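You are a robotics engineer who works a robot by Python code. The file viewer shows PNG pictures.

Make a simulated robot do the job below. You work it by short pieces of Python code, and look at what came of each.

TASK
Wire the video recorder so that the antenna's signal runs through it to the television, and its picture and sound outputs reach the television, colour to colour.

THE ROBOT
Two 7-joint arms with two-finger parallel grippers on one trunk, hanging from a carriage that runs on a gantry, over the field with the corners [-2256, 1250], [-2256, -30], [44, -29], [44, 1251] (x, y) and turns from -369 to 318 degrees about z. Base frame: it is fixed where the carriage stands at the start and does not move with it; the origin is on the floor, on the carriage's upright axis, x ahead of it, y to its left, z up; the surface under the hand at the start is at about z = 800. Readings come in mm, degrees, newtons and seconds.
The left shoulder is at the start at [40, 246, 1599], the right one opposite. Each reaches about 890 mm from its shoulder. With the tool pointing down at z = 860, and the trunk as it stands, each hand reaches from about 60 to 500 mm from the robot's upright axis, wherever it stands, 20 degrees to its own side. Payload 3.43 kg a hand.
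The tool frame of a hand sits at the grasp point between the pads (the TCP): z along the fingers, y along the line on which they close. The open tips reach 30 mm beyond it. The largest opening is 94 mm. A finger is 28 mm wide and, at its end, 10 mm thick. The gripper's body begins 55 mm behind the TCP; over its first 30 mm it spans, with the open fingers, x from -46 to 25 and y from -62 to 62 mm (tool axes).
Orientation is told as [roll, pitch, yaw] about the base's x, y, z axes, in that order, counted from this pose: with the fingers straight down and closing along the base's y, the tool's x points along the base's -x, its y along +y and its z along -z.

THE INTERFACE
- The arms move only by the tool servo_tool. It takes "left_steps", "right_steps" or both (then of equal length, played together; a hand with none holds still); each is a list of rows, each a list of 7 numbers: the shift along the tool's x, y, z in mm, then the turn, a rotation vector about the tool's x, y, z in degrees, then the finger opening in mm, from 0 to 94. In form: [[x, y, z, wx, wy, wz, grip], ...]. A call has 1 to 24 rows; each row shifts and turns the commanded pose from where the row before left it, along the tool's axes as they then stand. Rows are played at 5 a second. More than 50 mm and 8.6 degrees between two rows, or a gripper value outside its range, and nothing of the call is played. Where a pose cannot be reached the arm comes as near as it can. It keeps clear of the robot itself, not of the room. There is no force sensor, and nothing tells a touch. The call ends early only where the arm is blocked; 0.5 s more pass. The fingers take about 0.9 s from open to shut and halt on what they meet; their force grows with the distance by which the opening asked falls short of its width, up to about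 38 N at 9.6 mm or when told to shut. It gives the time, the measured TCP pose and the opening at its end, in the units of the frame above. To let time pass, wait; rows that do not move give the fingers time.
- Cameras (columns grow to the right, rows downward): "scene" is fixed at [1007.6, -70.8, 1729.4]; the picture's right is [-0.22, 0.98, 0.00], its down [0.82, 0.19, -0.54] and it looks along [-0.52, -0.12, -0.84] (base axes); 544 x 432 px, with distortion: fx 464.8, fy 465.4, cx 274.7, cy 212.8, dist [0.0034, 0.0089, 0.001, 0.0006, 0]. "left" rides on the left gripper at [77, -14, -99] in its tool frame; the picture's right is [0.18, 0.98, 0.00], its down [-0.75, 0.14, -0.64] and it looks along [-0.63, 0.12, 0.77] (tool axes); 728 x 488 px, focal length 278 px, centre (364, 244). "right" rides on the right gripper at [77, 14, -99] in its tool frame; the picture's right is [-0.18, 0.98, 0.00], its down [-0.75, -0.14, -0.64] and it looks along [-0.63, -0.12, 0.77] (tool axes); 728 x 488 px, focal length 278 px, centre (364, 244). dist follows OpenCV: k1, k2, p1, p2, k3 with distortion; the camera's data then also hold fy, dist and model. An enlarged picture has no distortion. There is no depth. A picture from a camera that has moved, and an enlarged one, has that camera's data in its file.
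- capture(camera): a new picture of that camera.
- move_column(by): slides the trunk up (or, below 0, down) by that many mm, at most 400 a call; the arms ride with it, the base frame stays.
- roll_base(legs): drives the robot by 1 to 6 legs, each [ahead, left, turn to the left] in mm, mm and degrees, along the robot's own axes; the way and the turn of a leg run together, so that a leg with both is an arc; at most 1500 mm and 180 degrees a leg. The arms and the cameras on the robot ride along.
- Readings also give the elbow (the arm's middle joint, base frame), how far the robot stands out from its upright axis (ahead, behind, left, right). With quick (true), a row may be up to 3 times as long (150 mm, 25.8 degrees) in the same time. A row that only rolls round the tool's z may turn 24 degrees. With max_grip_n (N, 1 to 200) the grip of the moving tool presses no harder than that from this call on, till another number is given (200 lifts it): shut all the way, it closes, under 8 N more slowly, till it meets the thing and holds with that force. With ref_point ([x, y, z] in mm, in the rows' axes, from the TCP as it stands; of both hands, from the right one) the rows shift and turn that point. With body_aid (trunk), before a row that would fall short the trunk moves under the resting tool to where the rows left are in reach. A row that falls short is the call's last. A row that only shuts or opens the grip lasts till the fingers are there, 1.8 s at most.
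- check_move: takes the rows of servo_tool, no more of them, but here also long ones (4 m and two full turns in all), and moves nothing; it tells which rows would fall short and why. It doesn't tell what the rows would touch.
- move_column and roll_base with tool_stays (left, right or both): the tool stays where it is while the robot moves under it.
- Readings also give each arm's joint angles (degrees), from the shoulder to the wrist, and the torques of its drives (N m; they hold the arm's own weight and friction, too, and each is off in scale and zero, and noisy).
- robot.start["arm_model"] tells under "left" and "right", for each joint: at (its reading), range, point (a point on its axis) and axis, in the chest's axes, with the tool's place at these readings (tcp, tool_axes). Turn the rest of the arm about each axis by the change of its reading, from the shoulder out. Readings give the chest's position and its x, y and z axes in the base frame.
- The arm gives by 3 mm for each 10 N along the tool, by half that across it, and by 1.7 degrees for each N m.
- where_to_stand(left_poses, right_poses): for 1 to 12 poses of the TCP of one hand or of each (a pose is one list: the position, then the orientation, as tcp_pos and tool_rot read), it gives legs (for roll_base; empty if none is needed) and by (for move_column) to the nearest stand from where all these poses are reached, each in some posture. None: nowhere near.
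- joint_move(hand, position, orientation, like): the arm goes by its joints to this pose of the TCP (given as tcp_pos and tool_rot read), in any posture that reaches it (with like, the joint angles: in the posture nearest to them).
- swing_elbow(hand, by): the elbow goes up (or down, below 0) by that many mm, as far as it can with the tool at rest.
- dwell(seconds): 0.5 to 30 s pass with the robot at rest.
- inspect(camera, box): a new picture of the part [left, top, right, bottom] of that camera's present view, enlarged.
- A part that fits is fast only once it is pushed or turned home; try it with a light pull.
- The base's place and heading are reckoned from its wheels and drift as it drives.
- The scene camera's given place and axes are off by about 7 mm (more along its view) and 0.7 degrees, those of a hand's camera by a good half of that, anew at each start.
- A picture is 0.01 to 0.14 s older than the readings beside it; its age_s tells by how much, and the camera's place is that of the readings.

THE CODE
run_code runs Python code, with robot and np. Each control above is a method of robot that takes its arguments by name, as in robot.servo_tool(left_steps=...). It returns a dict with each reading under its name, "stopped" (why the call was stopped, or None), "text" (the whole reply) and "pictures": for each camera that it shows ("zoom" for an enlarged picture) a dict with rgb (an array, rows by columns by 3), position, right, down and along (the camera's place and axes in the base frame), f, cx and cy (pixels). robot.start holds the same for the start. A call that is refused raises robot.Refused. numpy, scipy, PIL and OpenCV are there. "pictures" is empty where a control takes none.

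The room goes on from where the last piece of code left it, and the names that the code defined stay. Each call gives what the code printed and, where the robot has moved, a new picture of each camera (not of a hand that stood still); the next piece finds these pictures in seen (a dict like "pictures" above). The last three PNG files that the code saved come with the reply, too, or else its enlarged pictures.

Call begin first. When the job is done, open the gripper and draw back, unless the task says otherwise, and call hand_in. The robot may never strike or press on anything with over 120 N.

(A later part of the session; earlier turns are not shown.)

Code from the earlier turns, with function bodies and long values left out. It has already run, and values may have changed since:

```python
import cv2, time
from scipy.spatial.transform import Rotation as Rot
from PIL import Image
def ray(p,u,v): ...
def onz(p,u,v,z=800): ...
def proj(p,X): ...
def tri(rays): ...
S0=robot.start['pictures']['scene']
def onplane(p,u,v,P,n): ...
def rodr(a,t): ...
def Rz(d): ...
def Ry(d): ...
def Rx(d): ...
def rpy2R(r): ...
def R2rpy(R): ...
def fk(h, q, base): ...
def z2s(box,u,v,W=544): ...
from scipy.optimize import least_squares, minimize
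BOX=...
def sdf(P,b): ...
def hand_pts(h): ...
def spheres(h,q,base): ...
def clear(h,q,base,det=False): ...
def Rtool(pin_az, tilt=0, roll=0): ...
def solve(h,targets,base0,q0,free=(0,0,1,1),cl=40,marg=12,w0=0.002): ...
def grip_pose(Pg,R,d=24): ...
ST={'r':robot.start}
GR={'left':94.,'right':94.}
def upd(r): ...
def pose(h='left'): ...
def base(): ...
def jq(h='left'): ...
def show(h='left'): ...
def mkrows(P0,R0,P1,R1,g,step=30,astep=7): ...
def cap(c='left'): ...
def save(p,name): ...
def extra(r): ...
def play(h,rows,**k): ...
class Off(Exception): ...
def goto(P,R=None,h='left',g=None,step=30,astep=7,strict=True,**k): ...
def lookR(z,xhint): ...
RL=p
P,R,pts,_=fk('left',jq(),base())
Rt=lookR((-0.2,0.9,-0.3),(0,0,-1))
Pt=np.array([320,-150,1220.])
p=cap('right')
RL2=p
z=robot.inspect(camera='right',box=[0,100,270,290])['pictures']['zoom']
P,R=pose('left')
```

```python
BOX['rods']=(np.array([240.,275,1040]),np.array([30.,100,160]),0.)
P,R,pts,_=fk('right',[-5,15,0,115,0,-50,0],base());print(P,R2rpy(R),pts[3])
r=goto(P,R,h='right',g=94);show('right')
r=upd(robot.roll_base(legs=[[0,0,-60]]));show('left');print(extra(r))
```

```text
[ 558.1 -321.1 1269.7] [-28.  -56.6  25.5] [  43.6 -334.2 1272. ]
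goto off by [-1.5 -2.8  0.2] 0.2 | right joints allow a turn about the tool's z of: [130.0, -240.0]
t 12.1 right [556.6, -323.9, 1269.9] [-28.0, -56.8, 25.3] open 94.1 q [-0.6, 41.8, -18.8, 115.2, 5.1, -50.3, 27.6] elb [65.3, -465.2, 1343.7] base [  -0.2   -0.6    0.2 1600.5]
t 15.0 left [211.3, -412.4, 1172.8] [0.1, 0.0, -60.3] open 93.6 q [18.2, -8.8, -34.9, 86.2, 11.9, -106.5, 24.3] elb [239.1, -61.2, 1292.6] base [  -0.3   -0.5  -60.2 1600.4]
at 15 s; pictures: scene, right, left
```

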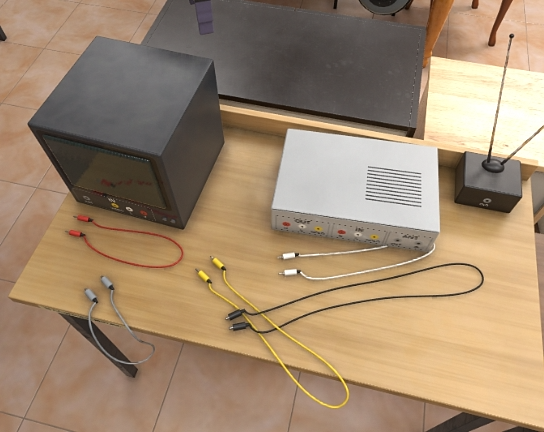

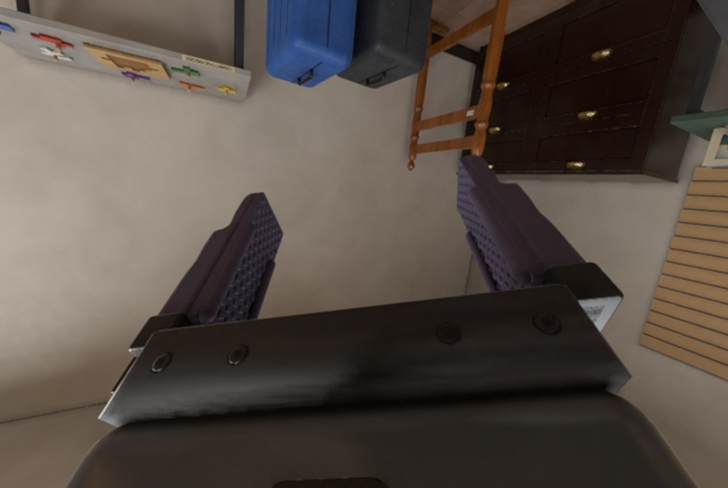

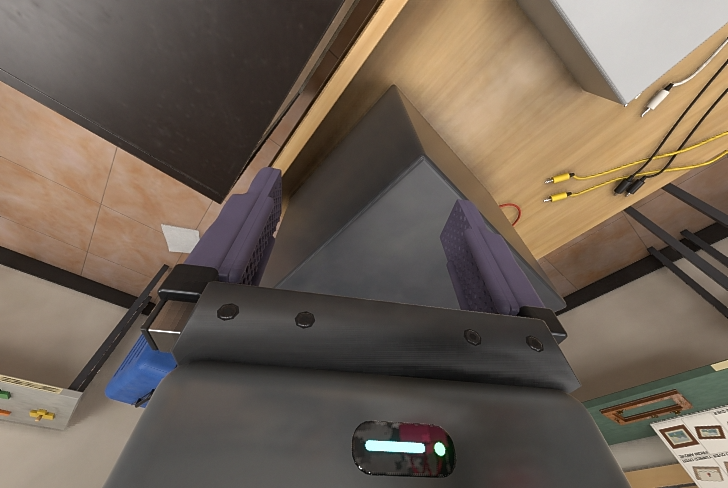

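```python
P,R,pts,_=fk('right',[35,40,-15,112,0,-35,20],base());print(P,R2rpy(R),pts[3])
r=goto(P,R,h='right',g=94);show('right')
def rep(h,q,b):
    d=clear(h,q,b,1);k=min(d,key=lambda k:d[k][0]);return f"q={np.round(q)} elb={fk(h,q,b)[2][3].round()} armclear {k} {d[k][0]}"
G={'vR':grip_pose((490,-166,826),Rtool(183.6)),'vV':grip_pose((485,-93,826),Rtool(183.6)),'vAO':grip_pose((474,83,826),Rtool(183.6)),'vAI':grip_pose((471,129,826),Rtool(183.6)),
'ant':grip_pose((326,278,826),Rtool(180)),'red2':grip_pose((587,-638,803),Rtool(-95)),'wh':grip_pose((574,-133,803),Rtool(-85,25)),'ye':grip_pose((625,-316,803),Rtool(-140,25)),'bk':grip_pose((716,-212,803),Rtool(-70,25)),'gr':grip_pose((720,-537,803),Rtool(-150)),
'tR':grip_pose((514+19,-494,826),Rtool(176,26)),'tV':grip_pose((509+19,-567,826),Rtool(176,26)),'tA':grip_pose((504+19,-640,826),Rtool(176,26))}
for b0 in[(40,-26,-100,1400),(40,-26,-115,1300),(40,-26,-60,1500)]:
    print(b0)
    for k,T in G.items():
        best=min([solve('left',[T],b0,q0,free=(0,0,0,0)) for q0 in([10,40,-30,70,-30,-40,-30],[10,85,-60,55,-40,50,0])],key=lambda x:x[0])
        print('  ',k,round(best[0],1),rep('left',best[1][0],best[2]))
```

```text
[  57.5 -728.1 1663. ] [-125.3  -62.6   64.8] [-289.9 -415.9 1400.9]
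goto off by [-1.2 -1.4 -2.1] 0.2 | right joints allow a turn about the tool's z of: [200.0, -220.0]
t 18.8 right [56.3, -729.5, 1660.9] [-125.3, -62.7, 65.0] open 94.1 q [35.0, 40.3, -14.9, 111.7, -0.4, -34.6, 20.7] elb [-290.6, -418.0, 1401.7] base [   0.8   -0.8  -60.1 1600.1]
(40, -26, -100, 1400)
   vR 0.0 q=[-21.  92. -66. 116.  -4. -24.  16.] elb=[ 609. -174. 1382.] armclear vcr 101
   vV 0.0 q=[-30.  90. -71. 117.  12. -27.   8.] elb=[ 610. -163. 1372.] armclear vcr 101
   vAO 0.0 q=[-47.  75. -80. 108.  42. -24. -10.] elb=[ 604.  -81. 1316.] armclear vcr 101
   vAI 0.0 q=[-48.  70. -86. 103.  48. -22. -11.] elb=[ 596.  -56. 1299.] armclear vcr 101
   ant 0.9 q=[ -40.   37. -114.   83.   73.  -36.  -21.] elb=[ 489.   51. 1188.] armclear rods 1
   red2 1326.3 q=[ 45.  31.  27.  10.  -1. -59. -35.] elb=[ 422. -356. 1218.] armclear tv -29
   wh 0.1 q=[-49.  80. -62.  96.  47. -13.  89.] elb=[ 609. -110. 1331.] armclear vcr 96
   ye 0.0 q=[-20.  84. -57.  73.   6.  28.  50.] elb=[ 605. -161. 1334.] armclear table 145
   bk 0.0 q=[-50.  27.  48.  76. -42. -11.  42.] elb=[ 482.   70. 1197.] armclear table 145
   gr 1574.7 q=[  36.   41.   42.   10.   -0.  -59. -106.] elb=[ 482. -307. 1217.] armclear tv 36
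   tR 0.0 q=[ 44.  58. -80.  36. -61.  34. -18.] elb=[ 516. -301. 1256.] armclear tv 51
   tV 4.2 q=[  60.   48. -138.   28.   -2.   62.   39.] elb=[ 474. -345. 1258.] armclear tv 22
   tA 3858.5 q=[  55.   39. -136.   11.    0.   65.   45.] elb=[ 431. -354. 1224.] armclear tv -1
(40, -26, -115, 1300)
   vR 0.0 q=[  -8.  105. -108.  129.   27.  -20.   14.] elb=[ 550. -306. 1362.] armclear vcr 101
   vV 0.0 q=[-42.  94. -92. 127.  49. -23.   5.] elb=[ 556. -306. 1297.] armclear vcr 101
   vAO 0.0 q=[-54.  66. -99. 111.  72. -21. -11.] elb=[ 573. -169. 1207.] armclear vcr 101
   vAI 0.6 q=[ -56.   59. -101.  104.   75.  -21.  -12.] elb=[ 567. -129. 1192.] armclear vcr 101
   ant 10.6 q=[-62.  26. -99.  83.  83. -24. -28.] elb=[ 475.   39. 1155.] armclear rods 1
   red2 3.5 q=[ 38.  67. -49.  29. -70.  -2.  65.] elb=[ 473. -396. 1191.] armclear tv 24
   wh 1.6 q=[-55.  79. -85. 102.  78. -17.  94.] elb=[ 575. -234. 1242.] armclear vcr 96
   ye 2.4 q=[-59.  32.  64.  76. -77.   2.  -4.] elb=[ 526.  -44. 1149.] armclear table 145
   bk 0.0 q=[-54.   8.  82.  84. -65. -17.  38.] elb=[ 428.   43. 1102.] armclear rods 144
   gr 0.0 q=[ 29.  78. -77.  32. -51.  32.  19.] elb=[ 519. -353. 1218.] armclear tv 68
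   tR 0.0 q=[ 10.  97. -71.  78. -22.  43.  18.] elb=[ 551. -317. 1316.] armclear tv 46
   tV 0.0 q=[ 24.  83. -61.  55. -58.  40.  -6.] elb=[ 530. -345. 1243.] armclear tv 45
   tA 5.1 q=[  75.   71. -137.   42.  -26.   61.   22.] elb=[ 478. -409. 1245.] armclear tv 18
(40, -26, -60, 1500)
   vR 0.0 q=[  8.  39. -37.  79. -55. -45. -31.] elb=[ 478.  108. 1232.] armclear vcr 101
   vV 0.0 q=[ -2.  48. -37.  88. -49. -41. -30.] elb=[ 490.  167. 1260.] armclear vcr 101
   vAO 0.0 q=[-19.  69. -49.  98. -21. -28. -31.] elb=[ 525.  241. 1357.] armclear vcr 101
   vAI 0.0 q=[-24.  72. -52.  98. -13. -24. -32.] elb=[ 528.  250. 1375.] armclear vcr 101
   ant 1.3 q=[   9.   62. -133.   95.   35.  -32.  -29.] elb=[ 525.  202. 1319.] armclear rods 1
   red2 129068.3 q=[ 49.  -4.  -4.  10.  -0. -36. -29.] elb=[ 386. -190. 1301.] armclear tv -30
   wh 0.0 q=[-13.  35.  -6.  73. -34. -20.  20.] elb=[ 421.  187. 1220.] armclear rods 82
   ye 2067.2 q=[  48.   20. -135.   10.   -0.   47.   58.] elb=[ 467.  -87. 1264.] armclear tv 158
   bk 0.0 q=[ 18.  27.   2.  33. -34. -22.   7.] elb=[ 470.   34. 1224.] armclear table 145
   gr 108229.6 q=[ 48.   5.   4.  10.  -0. -37. -97.] elb=[ 437. -157. 1299.] armclear tv 37
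   tR 36595.8 q=[  57.    4. -146.   11.  -10.   47.   30.] elb=[ 412. -171. 1295.] armclear tv -11
   tV 74804.5 q=[  59.    1. -146.   11.   -9.   41.   34.] elb=[ 400. -184. 1302.] armclear tv -26
   tA 132064.6 q=[  60.   -2. -146.   10.   -8.   36.   37.] elb=[ 388. -195. 1309.] armclear tv -20
at 19 s; pictures: scene, right
```

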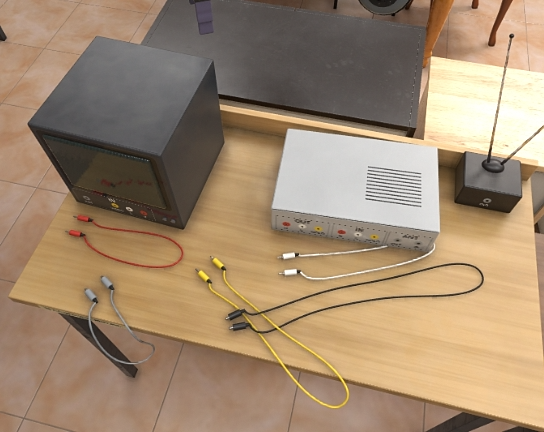

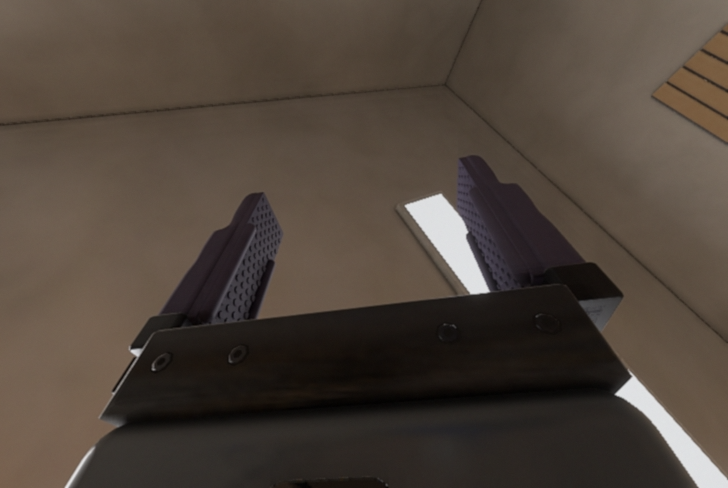

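```python
def aclear(h='left'):
    d=clear(h,jq(h),base(),1);return {k:v for k,v in d.items() if min(v)<70}
def stand(x,y,hd,stay=None):
    b=base();rb=ST['r']['robot x, y, heading']
    d=Rz(-b[2])@np.array([x-b[0],y-b[1],0]);legs=[]
    if np.linalg.norm(d)>3: legs.append([float(d[0]),float(d[1]),0])
    if abs(hd-b[2])>1: legs.append([0,0,float(hd-b[2])])
    if not legs: return
    r=upd(robot.roll_base(legs=legs,**({'tool_stays':stay} if stay else {})));print(extra(r));return r
def column(z,stay=None):
    r=upd(robot.move_column(by=float(z-base()[3]),**({'tool_stays':stay} if stay else {})));print(extra(r));return r
r=goto((520,-200,1150),Rtool(-110));show();print(aclear())
r=goto((600,-130,1080),Rtool(-150));show();print(aclear())
stand(38,-25,-95,'left');show();print(aclear())
```

```text
goto off by [-260.3 -181.7   18.5] 42.1 | left hand out of reach, approached as far as the arm can: row 3 (row 3: the arm would meet the robot's body; short by 30.0 mm and 4.0 degrees) / left joints allow a turn about the tool's z of: [0.0, -190.0]
Traceback (most recent call last):
  File "code16", line 13, in <module>
    r=goto((520,-200,1150),Rtool(-110));show();print(aclear())
  File "code8", line 19, in goto
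    if strict and (e>6 or ea>3): raise Off()
                                 ^^^^^^^^^^^
Off
at 20 s; pictures: scene, left
```

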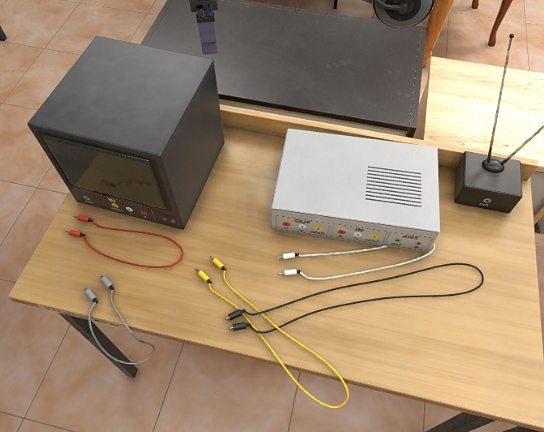

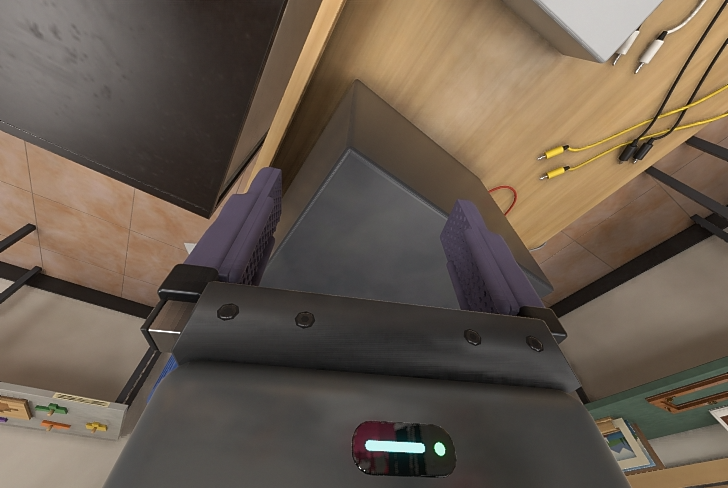

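```python
def jmove(P,R,like,h='left'):
    c,q,b=solve(h,[(np.array(P,float),R)],base(),like,free=(0,0,0,0),w0=0.02)
    print('plan',round(c,1),rep(h,q[0],b))
    r=upd(robot.joint_move(hand=h,position=[float(x) for x in P],orientation=[float(x) for x in R2rpy(R)],like=[float(x) for x in q[0]]));print(extra(r));return r
show()
jmove((560,-200,1180),Rtool(-150,0),[20,75,-50,90,-20,-60,0]);show();print(aclear())
```

```text
t 19.7 left [259.7, -381.7, 1168.5] [-0.1, 0.0, -67.9] open 93.6 q [13.9, -5.2, -28.4, 92.8, 7.6, -107.4, 13.9] elb [249.0, -27.2, 1280.5] base [   0.7   -0.9  -60.1 1600.1]
plan 2.1 q=[ 70.  61. -90.  94. -73. -11.  32.] elb=[ 567.   70. 1534.] armclear tv 310

t 23.1 left [558.9, -198.1, 1180.3] [-0.1, -0.1, -149.8] open 93.6 q [71.4, 61.0, -91.8, 94.2, -72.5, -10.1, 32.1] elb [567.2, 70.0, 1537.6] base [   0.8   -0.8  -60.1 1600. ]
{}
at 23 s; pictures: scene, left
```

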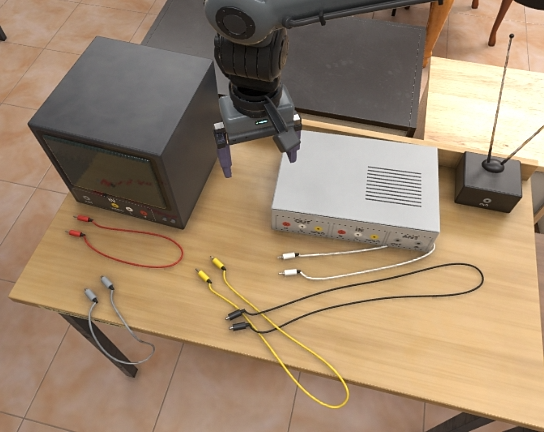

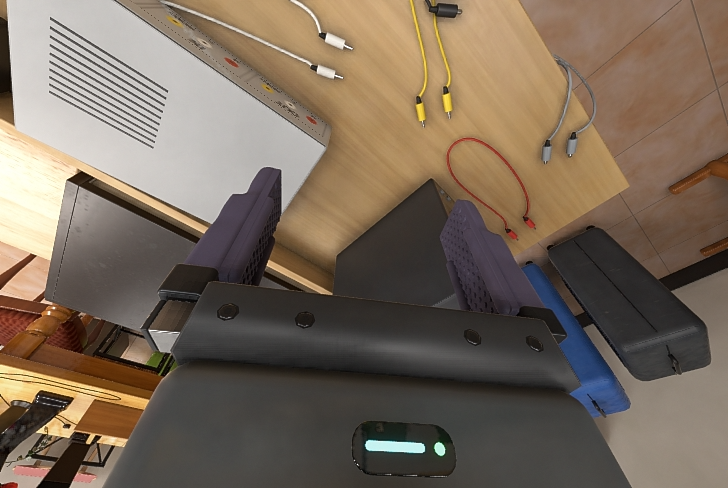

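```python
goto((600,-160,1120),Rtool(-170));show()
stand(38,-25,-90,'left');show();print(aclear())
column(1420);show();print(aclear());show('right')
goto((600,0,900),Rtool(183.6,25));show();print(aclear())
```

```text
goto off by [ 1.6 -2.  -0.3] 0.5 | left joints allow a turn about the tool's z of: [190.0, -180.0]
t 24.1 left [601.6, -162.0, 1119.7] [0.1, 0.2, -170.4] open 93.6 q [66.5, 62.6, -96.3, 85.6, -62.0, -8.8, 1.4] elb [566.3, 82.5, 1523.2] base [   0.8   -0.8  -60.1 1600. ]

t 30.1 left [600.4, -168.3, 1118.4] [0.1, 0.2, -170.9] open 93.6 q [55.3, 104.9, -113.7, 110.7, -32.5, -9.4, 8.6] elb [619.0, -14.2, 1629.0] base [  36.2  -25.7  -90.7 1603.9]
{}

t 33.0 left [599.4, -168.3, 935.2] [0.1, 0.2, -170.9] open 93.6 q [55.2, 104.9, -113.7, 110.8, -32.4, -9.4, 8.6] elb [615.5, -14.6, 1445.8] base [  36.3  -24.   -90.7 1421.5]
{}
t 33.0 right [-284.4, -682.4, 1476.0] [-125.3, -62.7, 34.6] open 94.1 q [34.4, 40.4, -15.2, 111.7, 0.4, -34.1, 20.3] elb [-425.2, -235.2, 1220.9] base [  36.3  -24.   -90.7 1421.5]
goto off by [ 0.5 -1.8  1.9] 0.5 | left joints allow a turn about the tool's z of: [170.0, -180.0]
t 35.1 left [600.5, -1.8, 901.9] [0.4, -25.3, -176.5] open 93.6 q [37.0, 98.4, -134.7, 91.5, 7.2, 30.3, -1.0] elb [620.6, -38.9, 1427.4] base [  36.   -23.3  -90.7 1419.9]
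{}
at 35 s; pictures: scene, right, left
```

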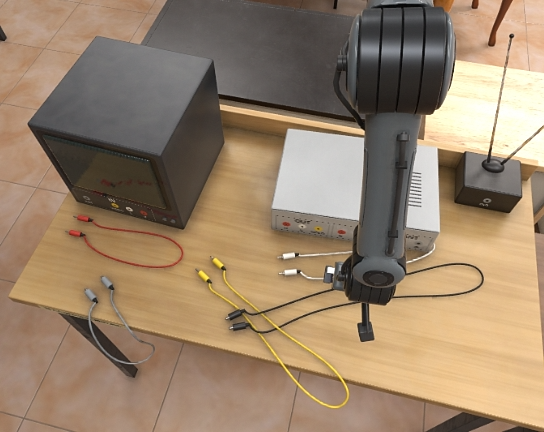

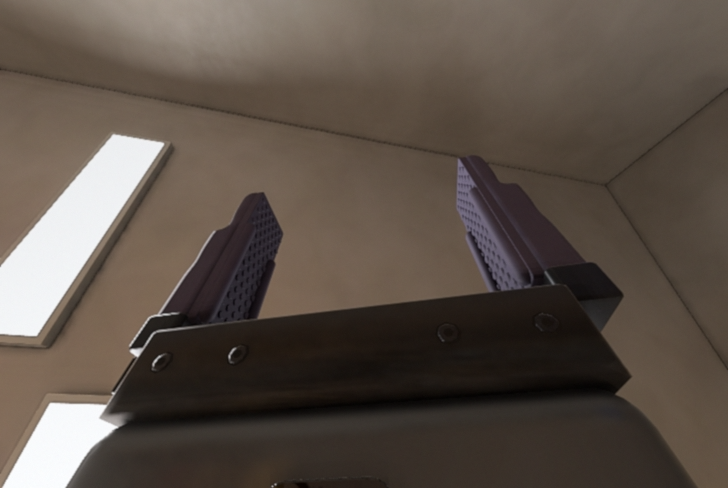

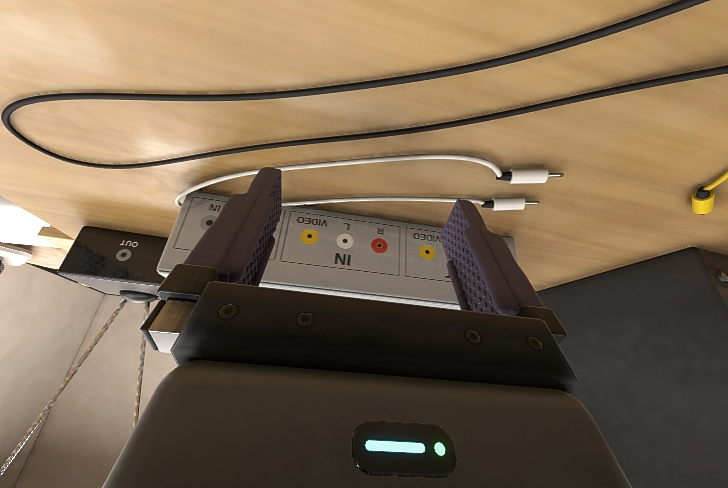

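```python
def zoomat(X,half=60,c='left',name=None,flip=True,p=None):
    # enlarged picture centred on world point X (or pixel), half = half width in px
    if len(X)==3:
        p=p or cap(c);u,v=proj(p,X)
    else: u,v=X
    W,H=(728,488) if c!='scene' else (544,432)
    hh=half*H/W
    u=min(max(u,half),W-half);v=min(max(v,hh),H-hh)
    z=robot.inspect(camera=c,box=[int(round(u-half)),int(round(v-hh)),int(round(u+half)),int(round(v+hh))])['pictures']['zoom']
    if name: Image.fromarray(z['rgb'][::-1,::-1] if flip and c!='scene' else z['rgb']).save(name)
    return z
goto((560,170,850),Rtool(200,45));show();print(aclear())
z=zoomat((440,130,805),120,name='a.png')
```

```text
goto off by [2.  2.4 2.5] 0.2 | left joints allow a turn about the tool's z of: [220.0, -240.0]
t 37.2 left [562.0, 172.4, 852.5] [-0.2, -44.9, -159.8] open 93.6 q [-48.3, 46.4, -61.2, 25.6, 63.8, 71.3, 44.1] elb [509.8, 107.6, 1239.7] base [  36.   -23.3  -90.7 1420. ]
{'table': (136, 47)}
at 37 s; pictures: scene, left, a.png
```

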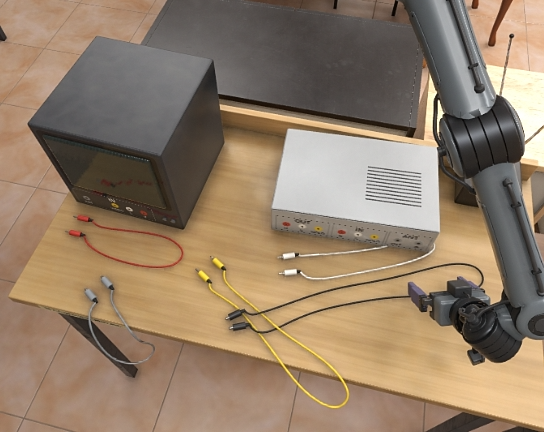

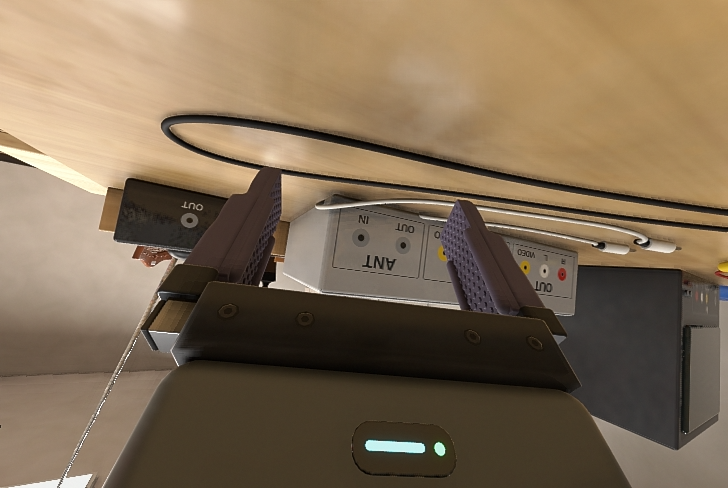

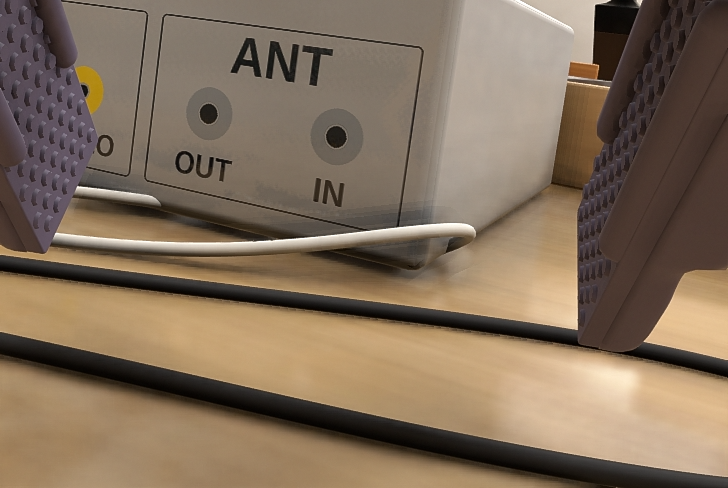

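```python
goto((500,215,850),Rtool(235,30));show();print(aclear())
z=zoomat((440,150,802),75,name='a.png')
goto((515,70,850),Rtool(183,25));show();print(aclear())
z=zoomat((458,70,802),75,name='b.png')
```

```text
goto off by [-2.7 -0.7 -3.5] 0.5 | left joints allow a turn about the tool's z of: [230.0, -130.0]
t 38.9 left [497.3, 214.3, 846.5] [0.0, -29.5, -125.1] open 93.6 q [-55.8, 51.9, -76.5, 56.8, 67.4, 22.4, 52.0] elb [533.1, 116.8, 1282.1] base [  35.2  -24.6  -90.7 1420.7]
{'vcr': (153, 68)}
goto off by [2.2 1.5 1.7] 0.1 | left joints allow a turn about the tool's z of: [170.0, -170.0]
t 40.9 left [517.2, 71.5, 851.7] [0.0, -25.1, -177.1] open 93.6 q [-25.0, 83.8, -89.8, 92.2, 25.2, 17.5, 0.1] elb [617.7, -44.5, 1359.5] base [  35.   -24.5  -90.7 1421.1]
{'vcr': (140, 54)}
at 41 s; pictures: scene, left, a.png, b.png
```

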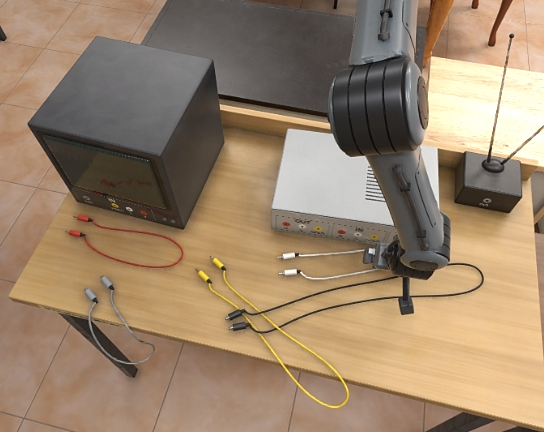

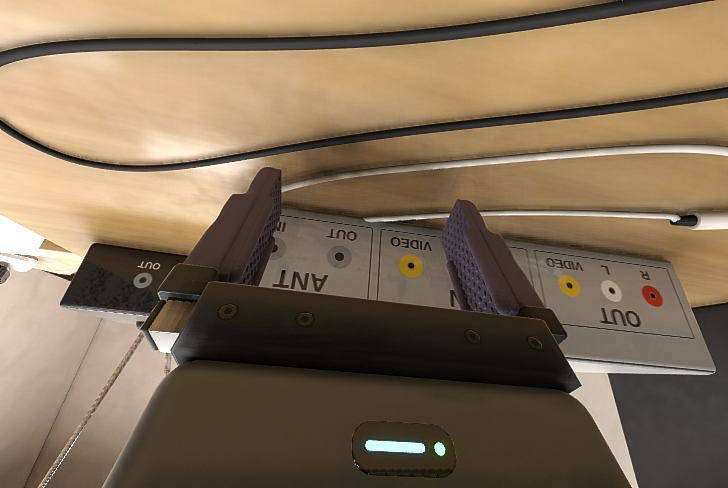

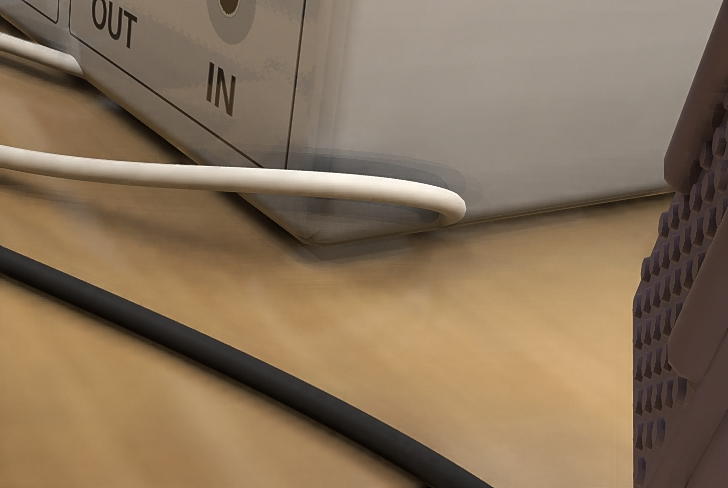

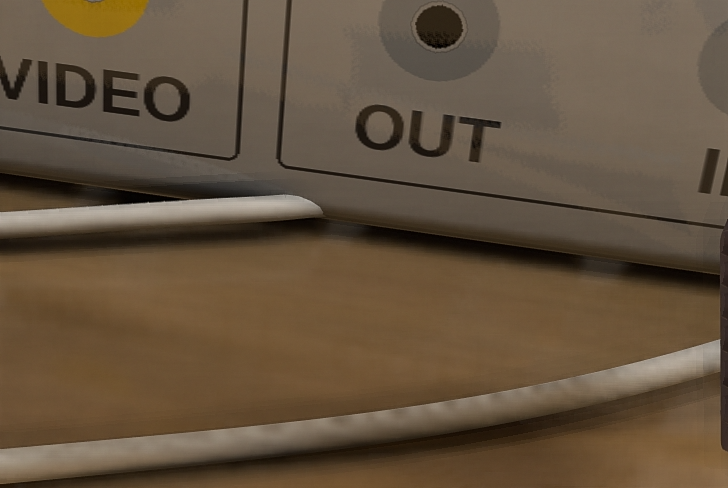

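```python
from scipy.ndimage import map_coordinates, gaussian_filter
def nrm(v): v=np.array(v,float);return v/np.linalg.norm(v)
def face_axes(az):
    n=Rz(az)@np.array([1.,0,0]);return n,Rz(az)@np.array([0,1.,0]),np.array([0,0,1.])
def samp(img,uv):
    return np.stack([map_coordinates(img[...,k],[uv[...,1]-0.5*PO,uv[...,0]-0.5*PO],order=1,mode='nearest') for k in range(3)],-1)
PO=1.0  # pixel centres at +0.5
def rect(p,C,az,half=16,s=10):
    n,a,b=face_axes(az);g=(np.arange(2*half*s)+0.5)/s-half
    X=np.array(C)+g[None,:,None]*a-g[:,None,None]*b
    return samp(p['rgb'].astype(np.float32),proj(p,X))
SK={'vR':(472,-166.3,826),'vL':(469.8,-130.6,826),'vV':(467.5,-93.5,826),'iR':(464,-42,826),'iL':(462,-6,826),'iV':(459.6,30,826),'vAO':(456.5,83.2,826),'vAI':(453.7,128.9,826),
    'ant':(306,278.5,827),'tA':(503.8,-639.8,825),'tV':(509,-566.7,825),'tL':(511.6,-530.2,825),'tR':(514.2,-494.1,825)}
SK={k:np.array(v,float) for k,v in SK.items()}
AZ={k:(-4. if k[0]=='t' else 0. if k=='ant' else 3.6) for k in SK}
goto((520,-130,850),Rtool(183.6,15));show()
p=cap();z=zoomat(SK['vL'],110,p=p)
Image.fromarray(np.hstack([rect(z,SK[k],AZ[k]) for k in('vR','vL','vV')]).astype(np.uint8)).save('a.png');save(z,'b.png')
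for i in range(3):
    r=upd(robot.servo_tool(left_steps=[[0,0,0,0,0,0,94]]));print(r['left_tcp_pos'],r['left_tool_rot'],r['time_s'])
```

```text
goto off by [ 0.6 -0.9 -0.6] 0.3 | left joints allow a turn about the tool's z of: [170.0, -160.0]
t 42.8 left [520.6, -130.9, 849.4] [0.1, -14.8, -176.6] open 93.6 q [-7.7, 89.9, -72.2, 102.8, -8.6, 2.0, 6.2] elb [616.8, -78.9, 1388.8] base [  34.9  -24.4  -90.7 1421.1]
[520.7, -130.9, 849.5] [0.2, -14.8, -176.7] 43.2
[520.7, -130.8, 849.5] [0.2, -14.8, -176.7] 43.4
[520.7, -130.8, 849.5] [0.2, -14.8, -176.7] 43.7
at 44 s; pictures: scene, left, a.png, b.png
```

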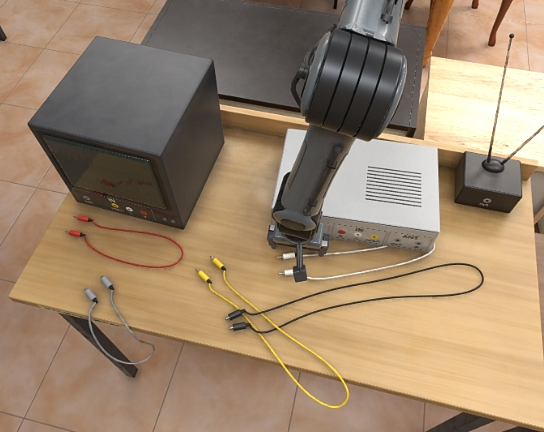

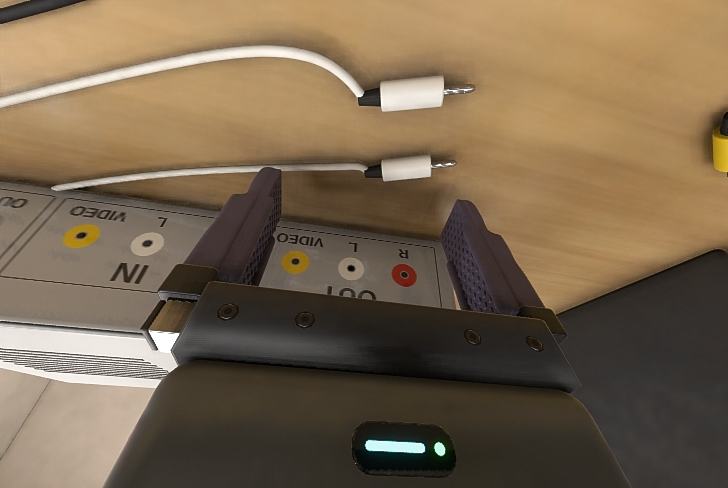

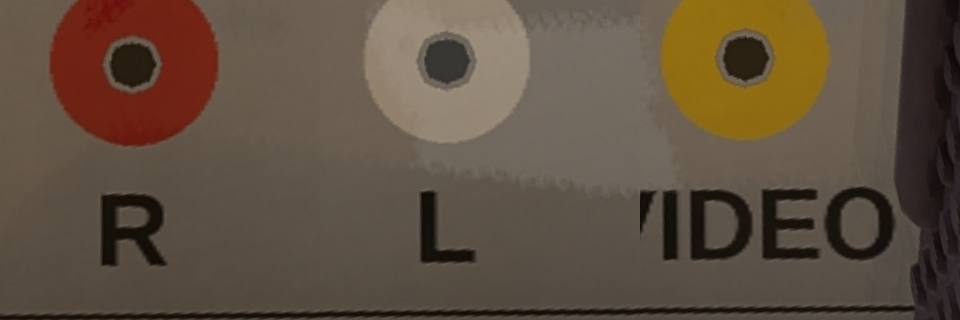

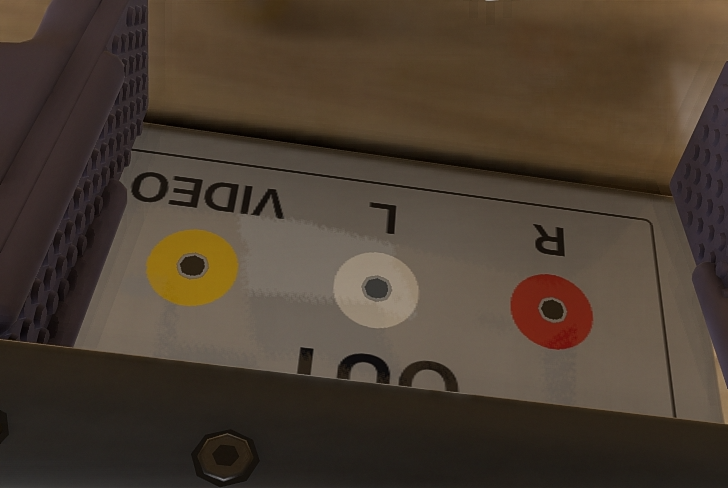

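```python
def circfit(pts,w=None,r0=None):
    c=pts.mean(0);x0=[c[0],c[1],np.linalg.norm(pts-c,axis=1).mean()]
    s=least_squares(lambda x:np.linalg.norm(pts-x[:2],axis=1)-x[2],x0,loss='cauchy',f_scale=0.08)
    return s.x,np.abs(s.fun)
def edgecirc(p,C,az,r0,dr,mode='abs',n=72):
    nn,a,b=face_axes(az);th=np.arange(n)*2*np.pi/n;rr=np.arange(r0-dr,r0+dr,0.04)
    D=np.cos(th)[:,None]*a+np.sin(th)[:,None]*b
    X=np.array(C)+D[:,None,:]*rr[None,:,None]
    I=gaussian_filter(samp(p['rgb'].astype(np.float32),proj(p,X)),(0,2.5,0))
    G=np.gradient(I,axis=1)
    g=np.linalg.norm(G,axis=2) if mode=='abs' else G.sum(2)*mode
    j=g[:,3:-3].argmax(1)+3;i=np.arange(n)
    d=(g[i,j-1]-g[i,j+1])/(2*(g[i,j-1]-2*g[i,j]+g[i,j+1])-1e-9);re=rr[j]+np.clip(d,-1,1)*0.04
    pts=np.stack([np.cos(th)*re,np.sin(th)*re],1)
    x,res=circfit(pts)
    return np.array(C)+x[0]*a+x[1]*b,x[2],float((res<0.15).mean())
def findsock(p,k,C=None,half=15,rh=None):
    C=np.array(SK[k] if C is None else C,float);az=AZ[k];nn,a,b=face_axes(az);s=5
    rh=rh or (3.2 if ('A' in k or k=='ant') else 2.25)
    I=rect(p,C,az,half+6,s).mean(2)
    g=(np.arange(-int(6*s),int(6*s)+1))/s;rr=np.hypot(*np.meshgrid(g,g))
    T=np.where(rr<rh,0.,1.).astype(np.float32)
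    M=cv2.matchTemplate(I.astype(np.float32),T,cv2.TM_CCOEFF_NORMED)
    j,i=np.unravel_index(M.argmax(),M.shape);sc=M.max()
    C1=C+a*((i+6*s+0.5)/s-half-6)-b*((j+6*s+0.5)/s-half-6)
    C2,r2,q2=edgecirc(p,C1,az,rh,0.9,mode=1)
    C2,r2,q2=edgecirc(p,C2,az,r2,0.5,mode=1)
    C3,r3,q3=edgecirc(p,C2,az,8.6,1.3)
    return dict(C=C2,uv=proj(p,C2),rh=r2,qh=q2,Cr=C3,rr=r3,qr=q3,sc=sc)
for k in('vR','vL','vV'):
    d=findsock(z,k);print(k,d['C'].round(2),round(d['rh'],2),d['qh'],(d['Cr']-d['C']).round(2),round(d['rr'],2),d['qr'],round(d['sc'],2))
dz=d['C']-SK['vV']
for k in SK:
    if k[0] in 'vi': SK[k]=SK[k]+dz
for k in('vR','vL','vV'): SK[k]=findsock(z,k)['C']
VIEWS=[]
def visible(p,X):
    P,R=pose();c=np.array(p['position']);u,v=proj(p,X)
    if not(25<u<700 and 20<v<470): return False
    return bool(MASK[int(v),int(u)])
MASK=np.ones((488,728),np.uint8)
cv2.fillPoly(MASK,[np.array([(100,488),(140,330),(160,268),(183,262),(230,195),(247,190),(262,165),(283,166),(284,215),(268,283),(455,303),(438,235),(456,197),(474,200),(505,235),(540,305),(562,308),(584,385),(640,488)])],0)
MASK=cv2.erode(MASK,np.ones((21,21),np.uint8))
def survey(keys,half=61,verbose=True):
    p=cap();P,R=pose();V=dict(P=P,R=R,cam={a:b for a,b in p.items() if a!='rgb'},obs={})
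    for k in keys:
        if not visible(p,SK[k]): continue
        z=zoomat(SK[k],half,p=p);d=findsock(z,k)
        if d['sc']<0.55 or d['qh']<0.6: print('  skip',k,round(d['sc'],2),d['qh']);continue
        o,dr=ray(z,*d['uv']);cam=np.stack([z['right'],z['down'],z['along']],1)
        v=np.linalg.solve(cam,dr);V['obs'][k]=dict(n=v[:2]/v[2],d=d)
        if verbose: print('  ',k,d['C'],'rh %.2f rr %.2f qr %.2f sc %.2f'%(d['rh'],d['rr'],d['qr'],d['sc']))
    VIEWS.append(V);return V
VK=['vR','vL','vV','iR','iL','iV','vAO','vAI']
survey(VK)
for P,R in[((505,-130,856),Rtool(183.6,0)),((560,-130,900),Rtool(183.6,20)),((520,-90,860),Rtool(215,15)),((520,-130,860),Rtool(155,15))]:
    goto(P,R);print(aclear());survey(VK)
```

```text
vR [ 472.2 -169.   835.5] 2.22 0.9583333333333334 [-0.   0.2  0.3] 8.39 1.0 0.68
vL [ 470.  -133.9  835.9] 2.21 0.9722222222222222 [-0.   0.   0.2] 8.33 0.9861111111111112 0.92
vV [467.8 -98.9 836.2] 2.21 0.9444444444444444 [ 0.  -0.1  0.2] 8.35 1.0 0.95
   vR [ 472.2 -169.1  835.4] rh 2.22 rr 8.39 qr 1.00 sc 0.71
   vL [ 470.  -134.   835.8] rh 2.20 rr 8.33 qr 0.97 sc 0.93
   vV [467.9 -99.1 836.1] rh 2.21 rr 8.35 qr 1.00 sc 0.96
   iL [462.5 -13.8 836.7] rh 2.20 rr 8.30 qr 0.96 sc 0.93
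   iV [460.2  21.  836.9] rh 2.20 rr 8.32 qr 1.00 sc 0.95
goto off by [-1.3  2.1  1.8] 0.4 | left joints allow a turn about the tool's z of: [180.0, -160.0]
{'vcr': (112, 29)}
   vR [ 472.2 -169.5  834.3] rh 2.22 rr 8.41 qr 1.00 sc 0.68
   vL [ 470.  -134.5  834.9] rh 2.21 rr 8.32 qr 0.93 sc 0.93
   vV [467.9 -99.6 835.4] rh 2.21 rr 8.33 qr 1.00 sc 0.95
   iL [462.6 -15.  836.5] rh 2.19 rr 8.25 qr 0.93 sc 0.93
   iV [460.3  19.5 836.7] rh 2.18 rr 8.26 qr 0.97 sc 0.95
goto off by [-1.8 -3.1 -2.8] 0.3 | left joints allow a turn about the tool's z of: [180.0, -160.0]
{}
   vR [ 472.2 -169.3  836.1] rh 2.21 rr 8.40 qr 0.99 sc 0.74
   vL [ 470.  -134.2  836.4] rh 2.21 rr 8.35 qr 0.99 sc 0.93
   vV [467.9 -99.1 836.7] rh 2.21 rr 8.36 qr 1.00 sc 0.96
   iL [462.5 -13.7 837.3] rh 2.20 rr 8.32 qr 0.99 sc 0.93
   iV [460.1  21.3 837.4] rh 2.20 rr 8.33 qr 1.00 sc 0.96
   vAO [457.3  70.3 837.9] rh 3.18 rr 8.31 qr 0.99 sc 0.96
goto off by [ 2.8 -0.9  1.5] 0.6 | left joints allow a turn about the tool's z of: [200.0, -130.0]
{'vcr': (132, 42)}
   vR [ 472.3 -170.9  834.4] rh 2.24 rr 8.50 qr 1.00 sc 0.75
   vL [ 470.1 -135.2  834.8] rh 2.24 rr 8.44 qr 0.97 sc 0.93
   vV [467.9 -99.7 835.1] rh 2.24 rr 8.45 qr 1.00 sc 0.96
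   iL [462.5 -13.2 835.7] rh 2.23 rr 8.41 qr 0.97 sc 0.93
   iV [460.1  22.1 835.9] rh 2.23 rr 8.42 qr 1.00 sc 0.96
goto off by [0.5 2.2 0.6] 0.4 | left joints allow a turn about the tool's z of: [150.0, -190.0]
{'vcr': (129, 40)}
   vL [ 469.9 -132.7  839. ] rh 2.17 rr 8.18 qr 0.96 sc 0.93
   vV [467.8 -98.4 839.3] rh 2.16 rr 8.19 qr 1.00 sc 0.95
   vAI [455.  109.  840.8] rh 3.09 rr 8.11 qr 1.00 sc 0.95
at 49 s; pictures: scene, left, 084_zoom.png, 085_zoom.png, 086_zoom.png
```

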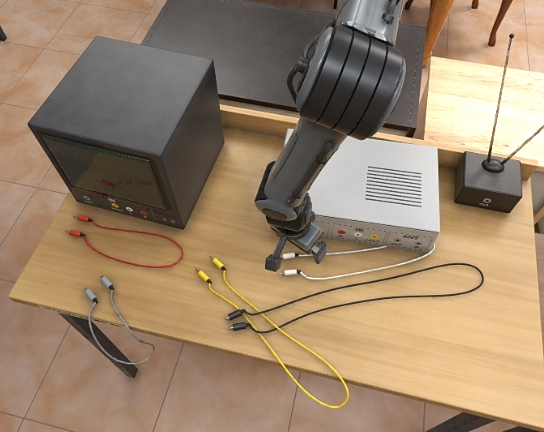

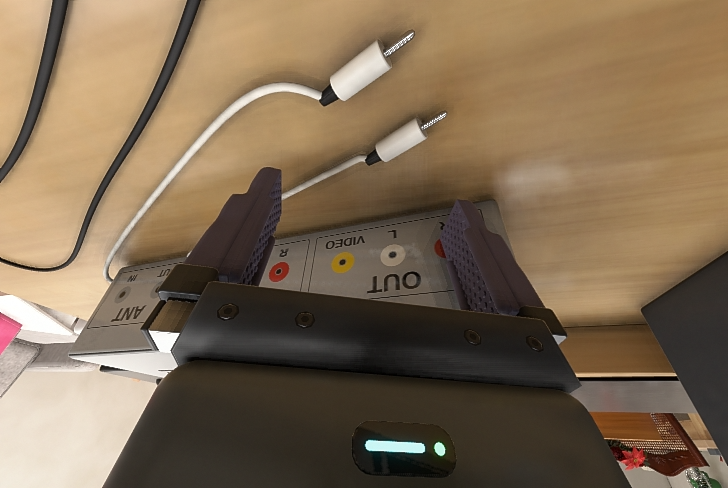

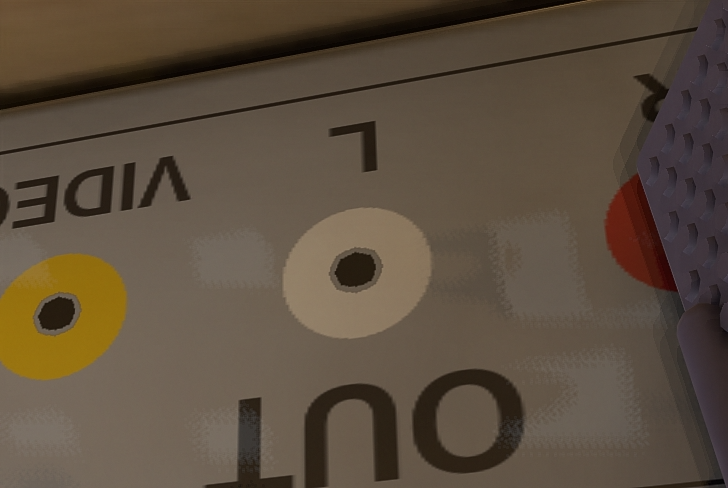

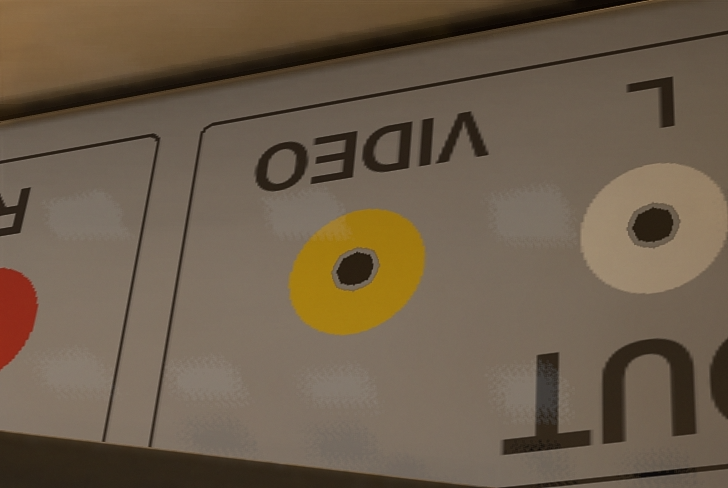

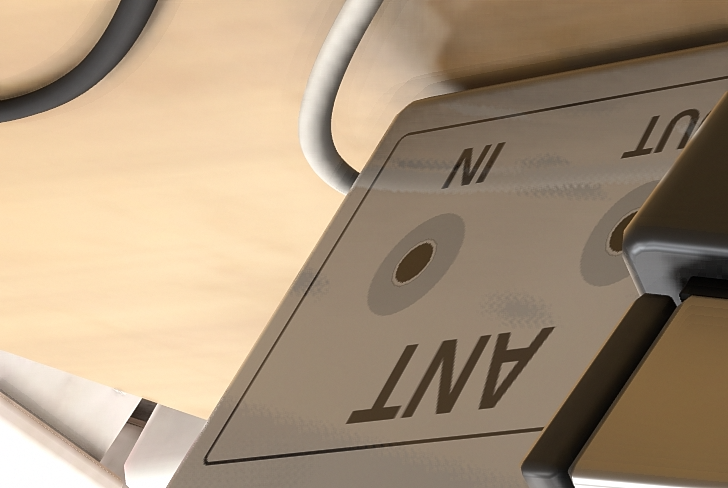

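```python
SK['iL']=np.array([462.5,-13.8,836.7]);SK['iV']=np.array([460.2,21,836.9]);SK['iR']=np.array([464.7,-48.8,836.5]);SK['vAO']=np.array([457.3,70.3,837.5]);SK['vAI']=np.array([454.7,112,837.5])
def tiny(): Image.fromarray(np.zeros((8,8,3),np.uint8)).save('t.png')
_g=goto
def goto(P,R=None,h='left',g=None,step=30,astep=7,strict=True,**k):
    P0,R0=pose(h);P=np.array(P,float)
    if R is None:R=R0
    if g is not None: GR[h]=float(g)
    r=play(h,mkrows(P0,R0,P,R,GR[h],step,astep),**k)
    P1,R1=pose(h)
    e=np.linalg.norm(P1-P);ea=np.degrees(Rot.from_matrix(R1@R.T).magnitude())
    ex=' / '.join(x for x in extra(r).split(' / ') if 'joints allow' not in x)
    if e>5 or ea>1.5 or ex:
        print('goto off by',(P1-P),round(ea,1),'|',ex)
        if strict and (e>8 or ea>3): raise Off()
    return r
for P,R in[((530,-60,870),Rtool(183.6,15,25)),((530,-20,870),Rtool(183.6,15,-25)),((540,0,860),Rtool(183.6,40)),((500,10,870),Rtool(183.6,0)),((500,90,870),Rtool(183.6,0)),((520,90,870),Rtool(160,20,10)),((520,110,870),Rtool(215,20,-10)),((600,20,950),Rtool(183.6,10)),((560,-60,880),Rtool(225,10)),((560,-100,880),Rtool(145,10))]:
    goto(P,R);print(aclear());survey(VK,verbose=False)
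def bundle(views,keys,fixcam=None,sp=0.7,sa=0.15):
    nk=len(keys);nv=len(views)
    x0=np.concatenate([np.zeros(6) if fixcam is None else fixcam,np.concatenate([SK[k] for k in keys]),[8.4],np.zeros(6*nv)])
    def f(x):
        dc=x[:6] if fixcam is None else fixcam;X=x[6:6+3*nk].reshape(nk,3);rr=x[6+3*nk] if fixcam is None else RING;dv=x[7+3*nk:].reshape(nv,6);res=[]
        Rc=Rot.from_rotvec(dc[3:],degrees=True).as_matrix()
        for V,d in zip(views,dv):
            c=V['cam'];M=np.stack([c['right'],c['down'],c['along']],1);Rv=Rot.from_rotvec(d[3:],degrees=True).as_matrix()
            o=V['P']+d[:3]+Rv@(c['position']-V['P']+V['R']@dc[:3]);M2=Rv@V['R']@Rc@V['R'].T@M
            for k,ob in V['obs'].items():
                if k not in keys: continue
                v=np.linalg.solve(M2,X[keys.index(k)]-o)
                res+=list((v[:2]/v[2]-ob['n'])/0.0006)
                if ob['d']['qr']>0.85:
                    dist0=np.linalg.norm(ob['d']['C']-c['position']);res.append((np.linalg.norm(v)*ob['d']['rr']/dist0-rr)/0.04)
            res+=list(d[:3]/sp)+list(d[3:]/sa)
        res+=list(x[:3]/5)+list(x[3:6]/0.6)+[(x[6+3*nk]-8.4)/2]
        return np.array(res)
    s=least_squares(f,x0,loss='soft_l1',f_scale=2)
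    cov=np.linalg.pinv(s.jac.T@s.jac);sd=np.sqrt(np.diag(cov))
    return s,s.x[:6],s.x[6:6+3*nk].reshape(nk,3),s.x[6+3*nk],s.x[7+3*nk:].reshape(nv,6),sd
s,dc,X,rr,dv,sd=bundle(VIEWS,VK)
np.set_printoptions(precision=2)
print(s.cost,len(s.fun),dc,sd[:6],rr);print(X);print(np.linalg.norm(np.diff(X,axis=0),axis=1));print(dv);tiny()
```

```text
{'vcr': (133, 40)}
{'vcr': (136, 43)}
{'table': (153, 65)}
{'vcr': (126, 42)}
{'vcr': (127, 43)}
{'vcr': (156, 66)}
{'vcr': (155, 65)}
{}
{'vcr': (162, 65)}
{'vcr': (162, 65)}
24.93543607799309 283 [ 4.39 -3.58 -5.03 -0.2  -0.14 -0.05] [0.68 0.68 0.96 0.12 0.13 0.13] 8.56337198370123
[[ 473.41 -167.35  837.93]
 [ 470.73 -131.6   837.92]
 [ 468.26  -95.75  837.99]
 [ 464.7   -43.95  838.06]
 [ 462.13   -8.11  838.06]
 [ 459.62   27.77  838.1 ]
 [ 456.1    78.53  838.21]
 [ 453.07  123.34  838.34]]
[35.85 35.93 51.92 35.93 35.97 50.88 44.91]
[[-0.72 -0.26  0.21 -0.05  0.01  0.02]
 [-0.21  0.21  0.88 -0.    0.02 -0.06]
 [-0.27 -0.08  0.52  0.04  0.05 -0.02]
 [-0.5  -0.46  0.16  0.03  0.02  0.04]
 [ 1.09 -0.43 -0.95 -0.02 -0.05 -0.02]
 [-0.27 -0.27 -0.3   0.01 -0.01  0.02]
 [-0.53  0.56  0.55 -0.03  0.04  0.01]
 [ 1.05  0.98 -0.91  0.03 -0.06  0.03]
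 [ 0.47 -0.43 -0.51  0.02 -0.02  0.03]
 [ 0.03 -0.17  0.41 -0.05  0.01  0.06]
 [-1.    0.24  0.42  0.    0.04 -0.07]
 [ 1.33 -0.79 -0.06 -0.08 -0.03  0.04]
 [-0.47  0.08  0.07  0.03  0.05 -0.01]
 [ 0.22  1.09 -0.25  0.08 -0.02 -0.05]
 [ 0.26  0.   -0.38 -0.   -0.04 -0.  ]]
at 67 s; pictures: scene, left, t.png
```

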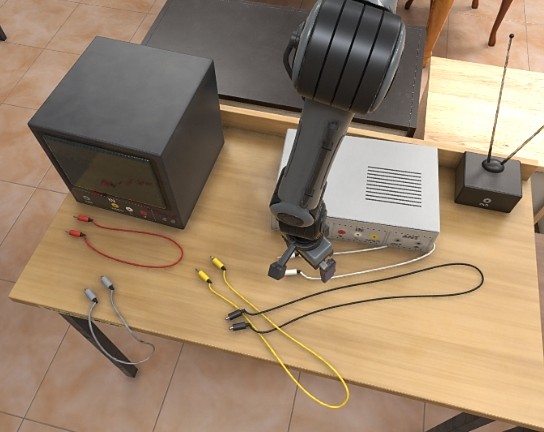

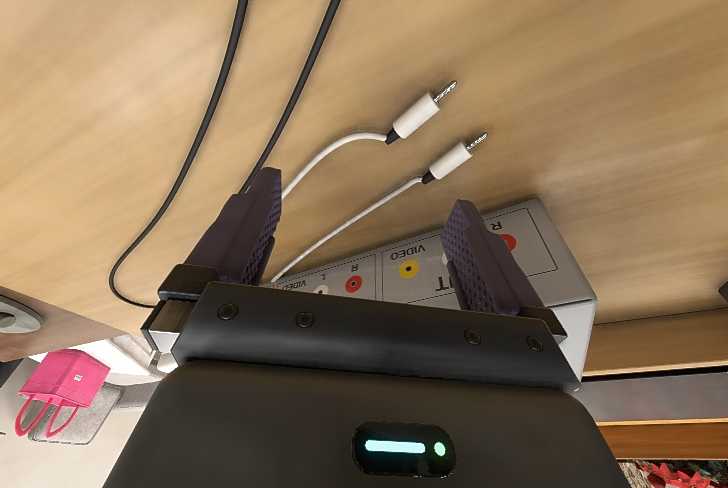

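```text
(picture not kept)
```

```python
DC=dc.copy();RING=float(rr)
for k,x in zip(VK,X): SK[k]=x.copy();AZ[k]=4.0
def fix(p,PR=None):
    P,R=PR or pose();q=dict(p);Rc=R@Rot.from_rotvec(DC[3:],degrees=True).as_matrix()@R.T
    q['position']=np.array(p['position'])+R@DC[:3]
    for k in('right','down','along'): q[k]=Rc@np.array(p[k])
    q['P']=P;q['R']=R;return q
def capf(): return fix(cap())
def zoomf(X,half=61,p=None):
    return fix(zoomat(X,half,p=p or capf()))
def draw(p,pts=(),lines=(),name='a.png',flip=True,col=(0,255,0),ret=False):
    im=np.ascontiguousarray(p['rgb']).copy()
    for X in pts:
        u,v=proj(p,X)-0.5;cv2.circle(im,(int(round(u*16)),int(round(v*16))),32,col,-1,cv2.LINE_AA,4)
    for L in lines:
        uv=proj(p,np.array(L))-0.5;cv2.polylines(im,[np.round(uv*16).astype(np.int32)],False,col,1,cv2.LINE_AA,4)
    if flip: im=im[::-1,::-1]
    if ret: return im
    Image.fromarray(im).save(name)
goto((600,-110,900),Rtool(180,0),g=20);upd(robot.servo_tool(left_steps=[[0,0,0,0,0,0,20]]*3));show()
P,R=pose();w=ST['r']['left_opening']/2
z=zoomf(P+R@np.array([0,0,15]),70)
L=[[P+R@np.array(c) for c in[(14,s*w,0),(14,s*w,30),(-14,s*w,30),(-14,s*w,0)]] for s in(1,-1)]
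draw(z,lines=L)
```

```text
t 69.4 left [600.2, -111.7, 900.9] [-0.4, 0.1, -179.8] open 19.8 q [-16.6, 100.3, -68.4, 107.7, -5.2, -7.8, 5.3] elb [620.0, -90.8, 1453.7] base [  36.2  -25.2  -90.7 1423.6]
at 69 s; pictures: scene, left, a.png
```

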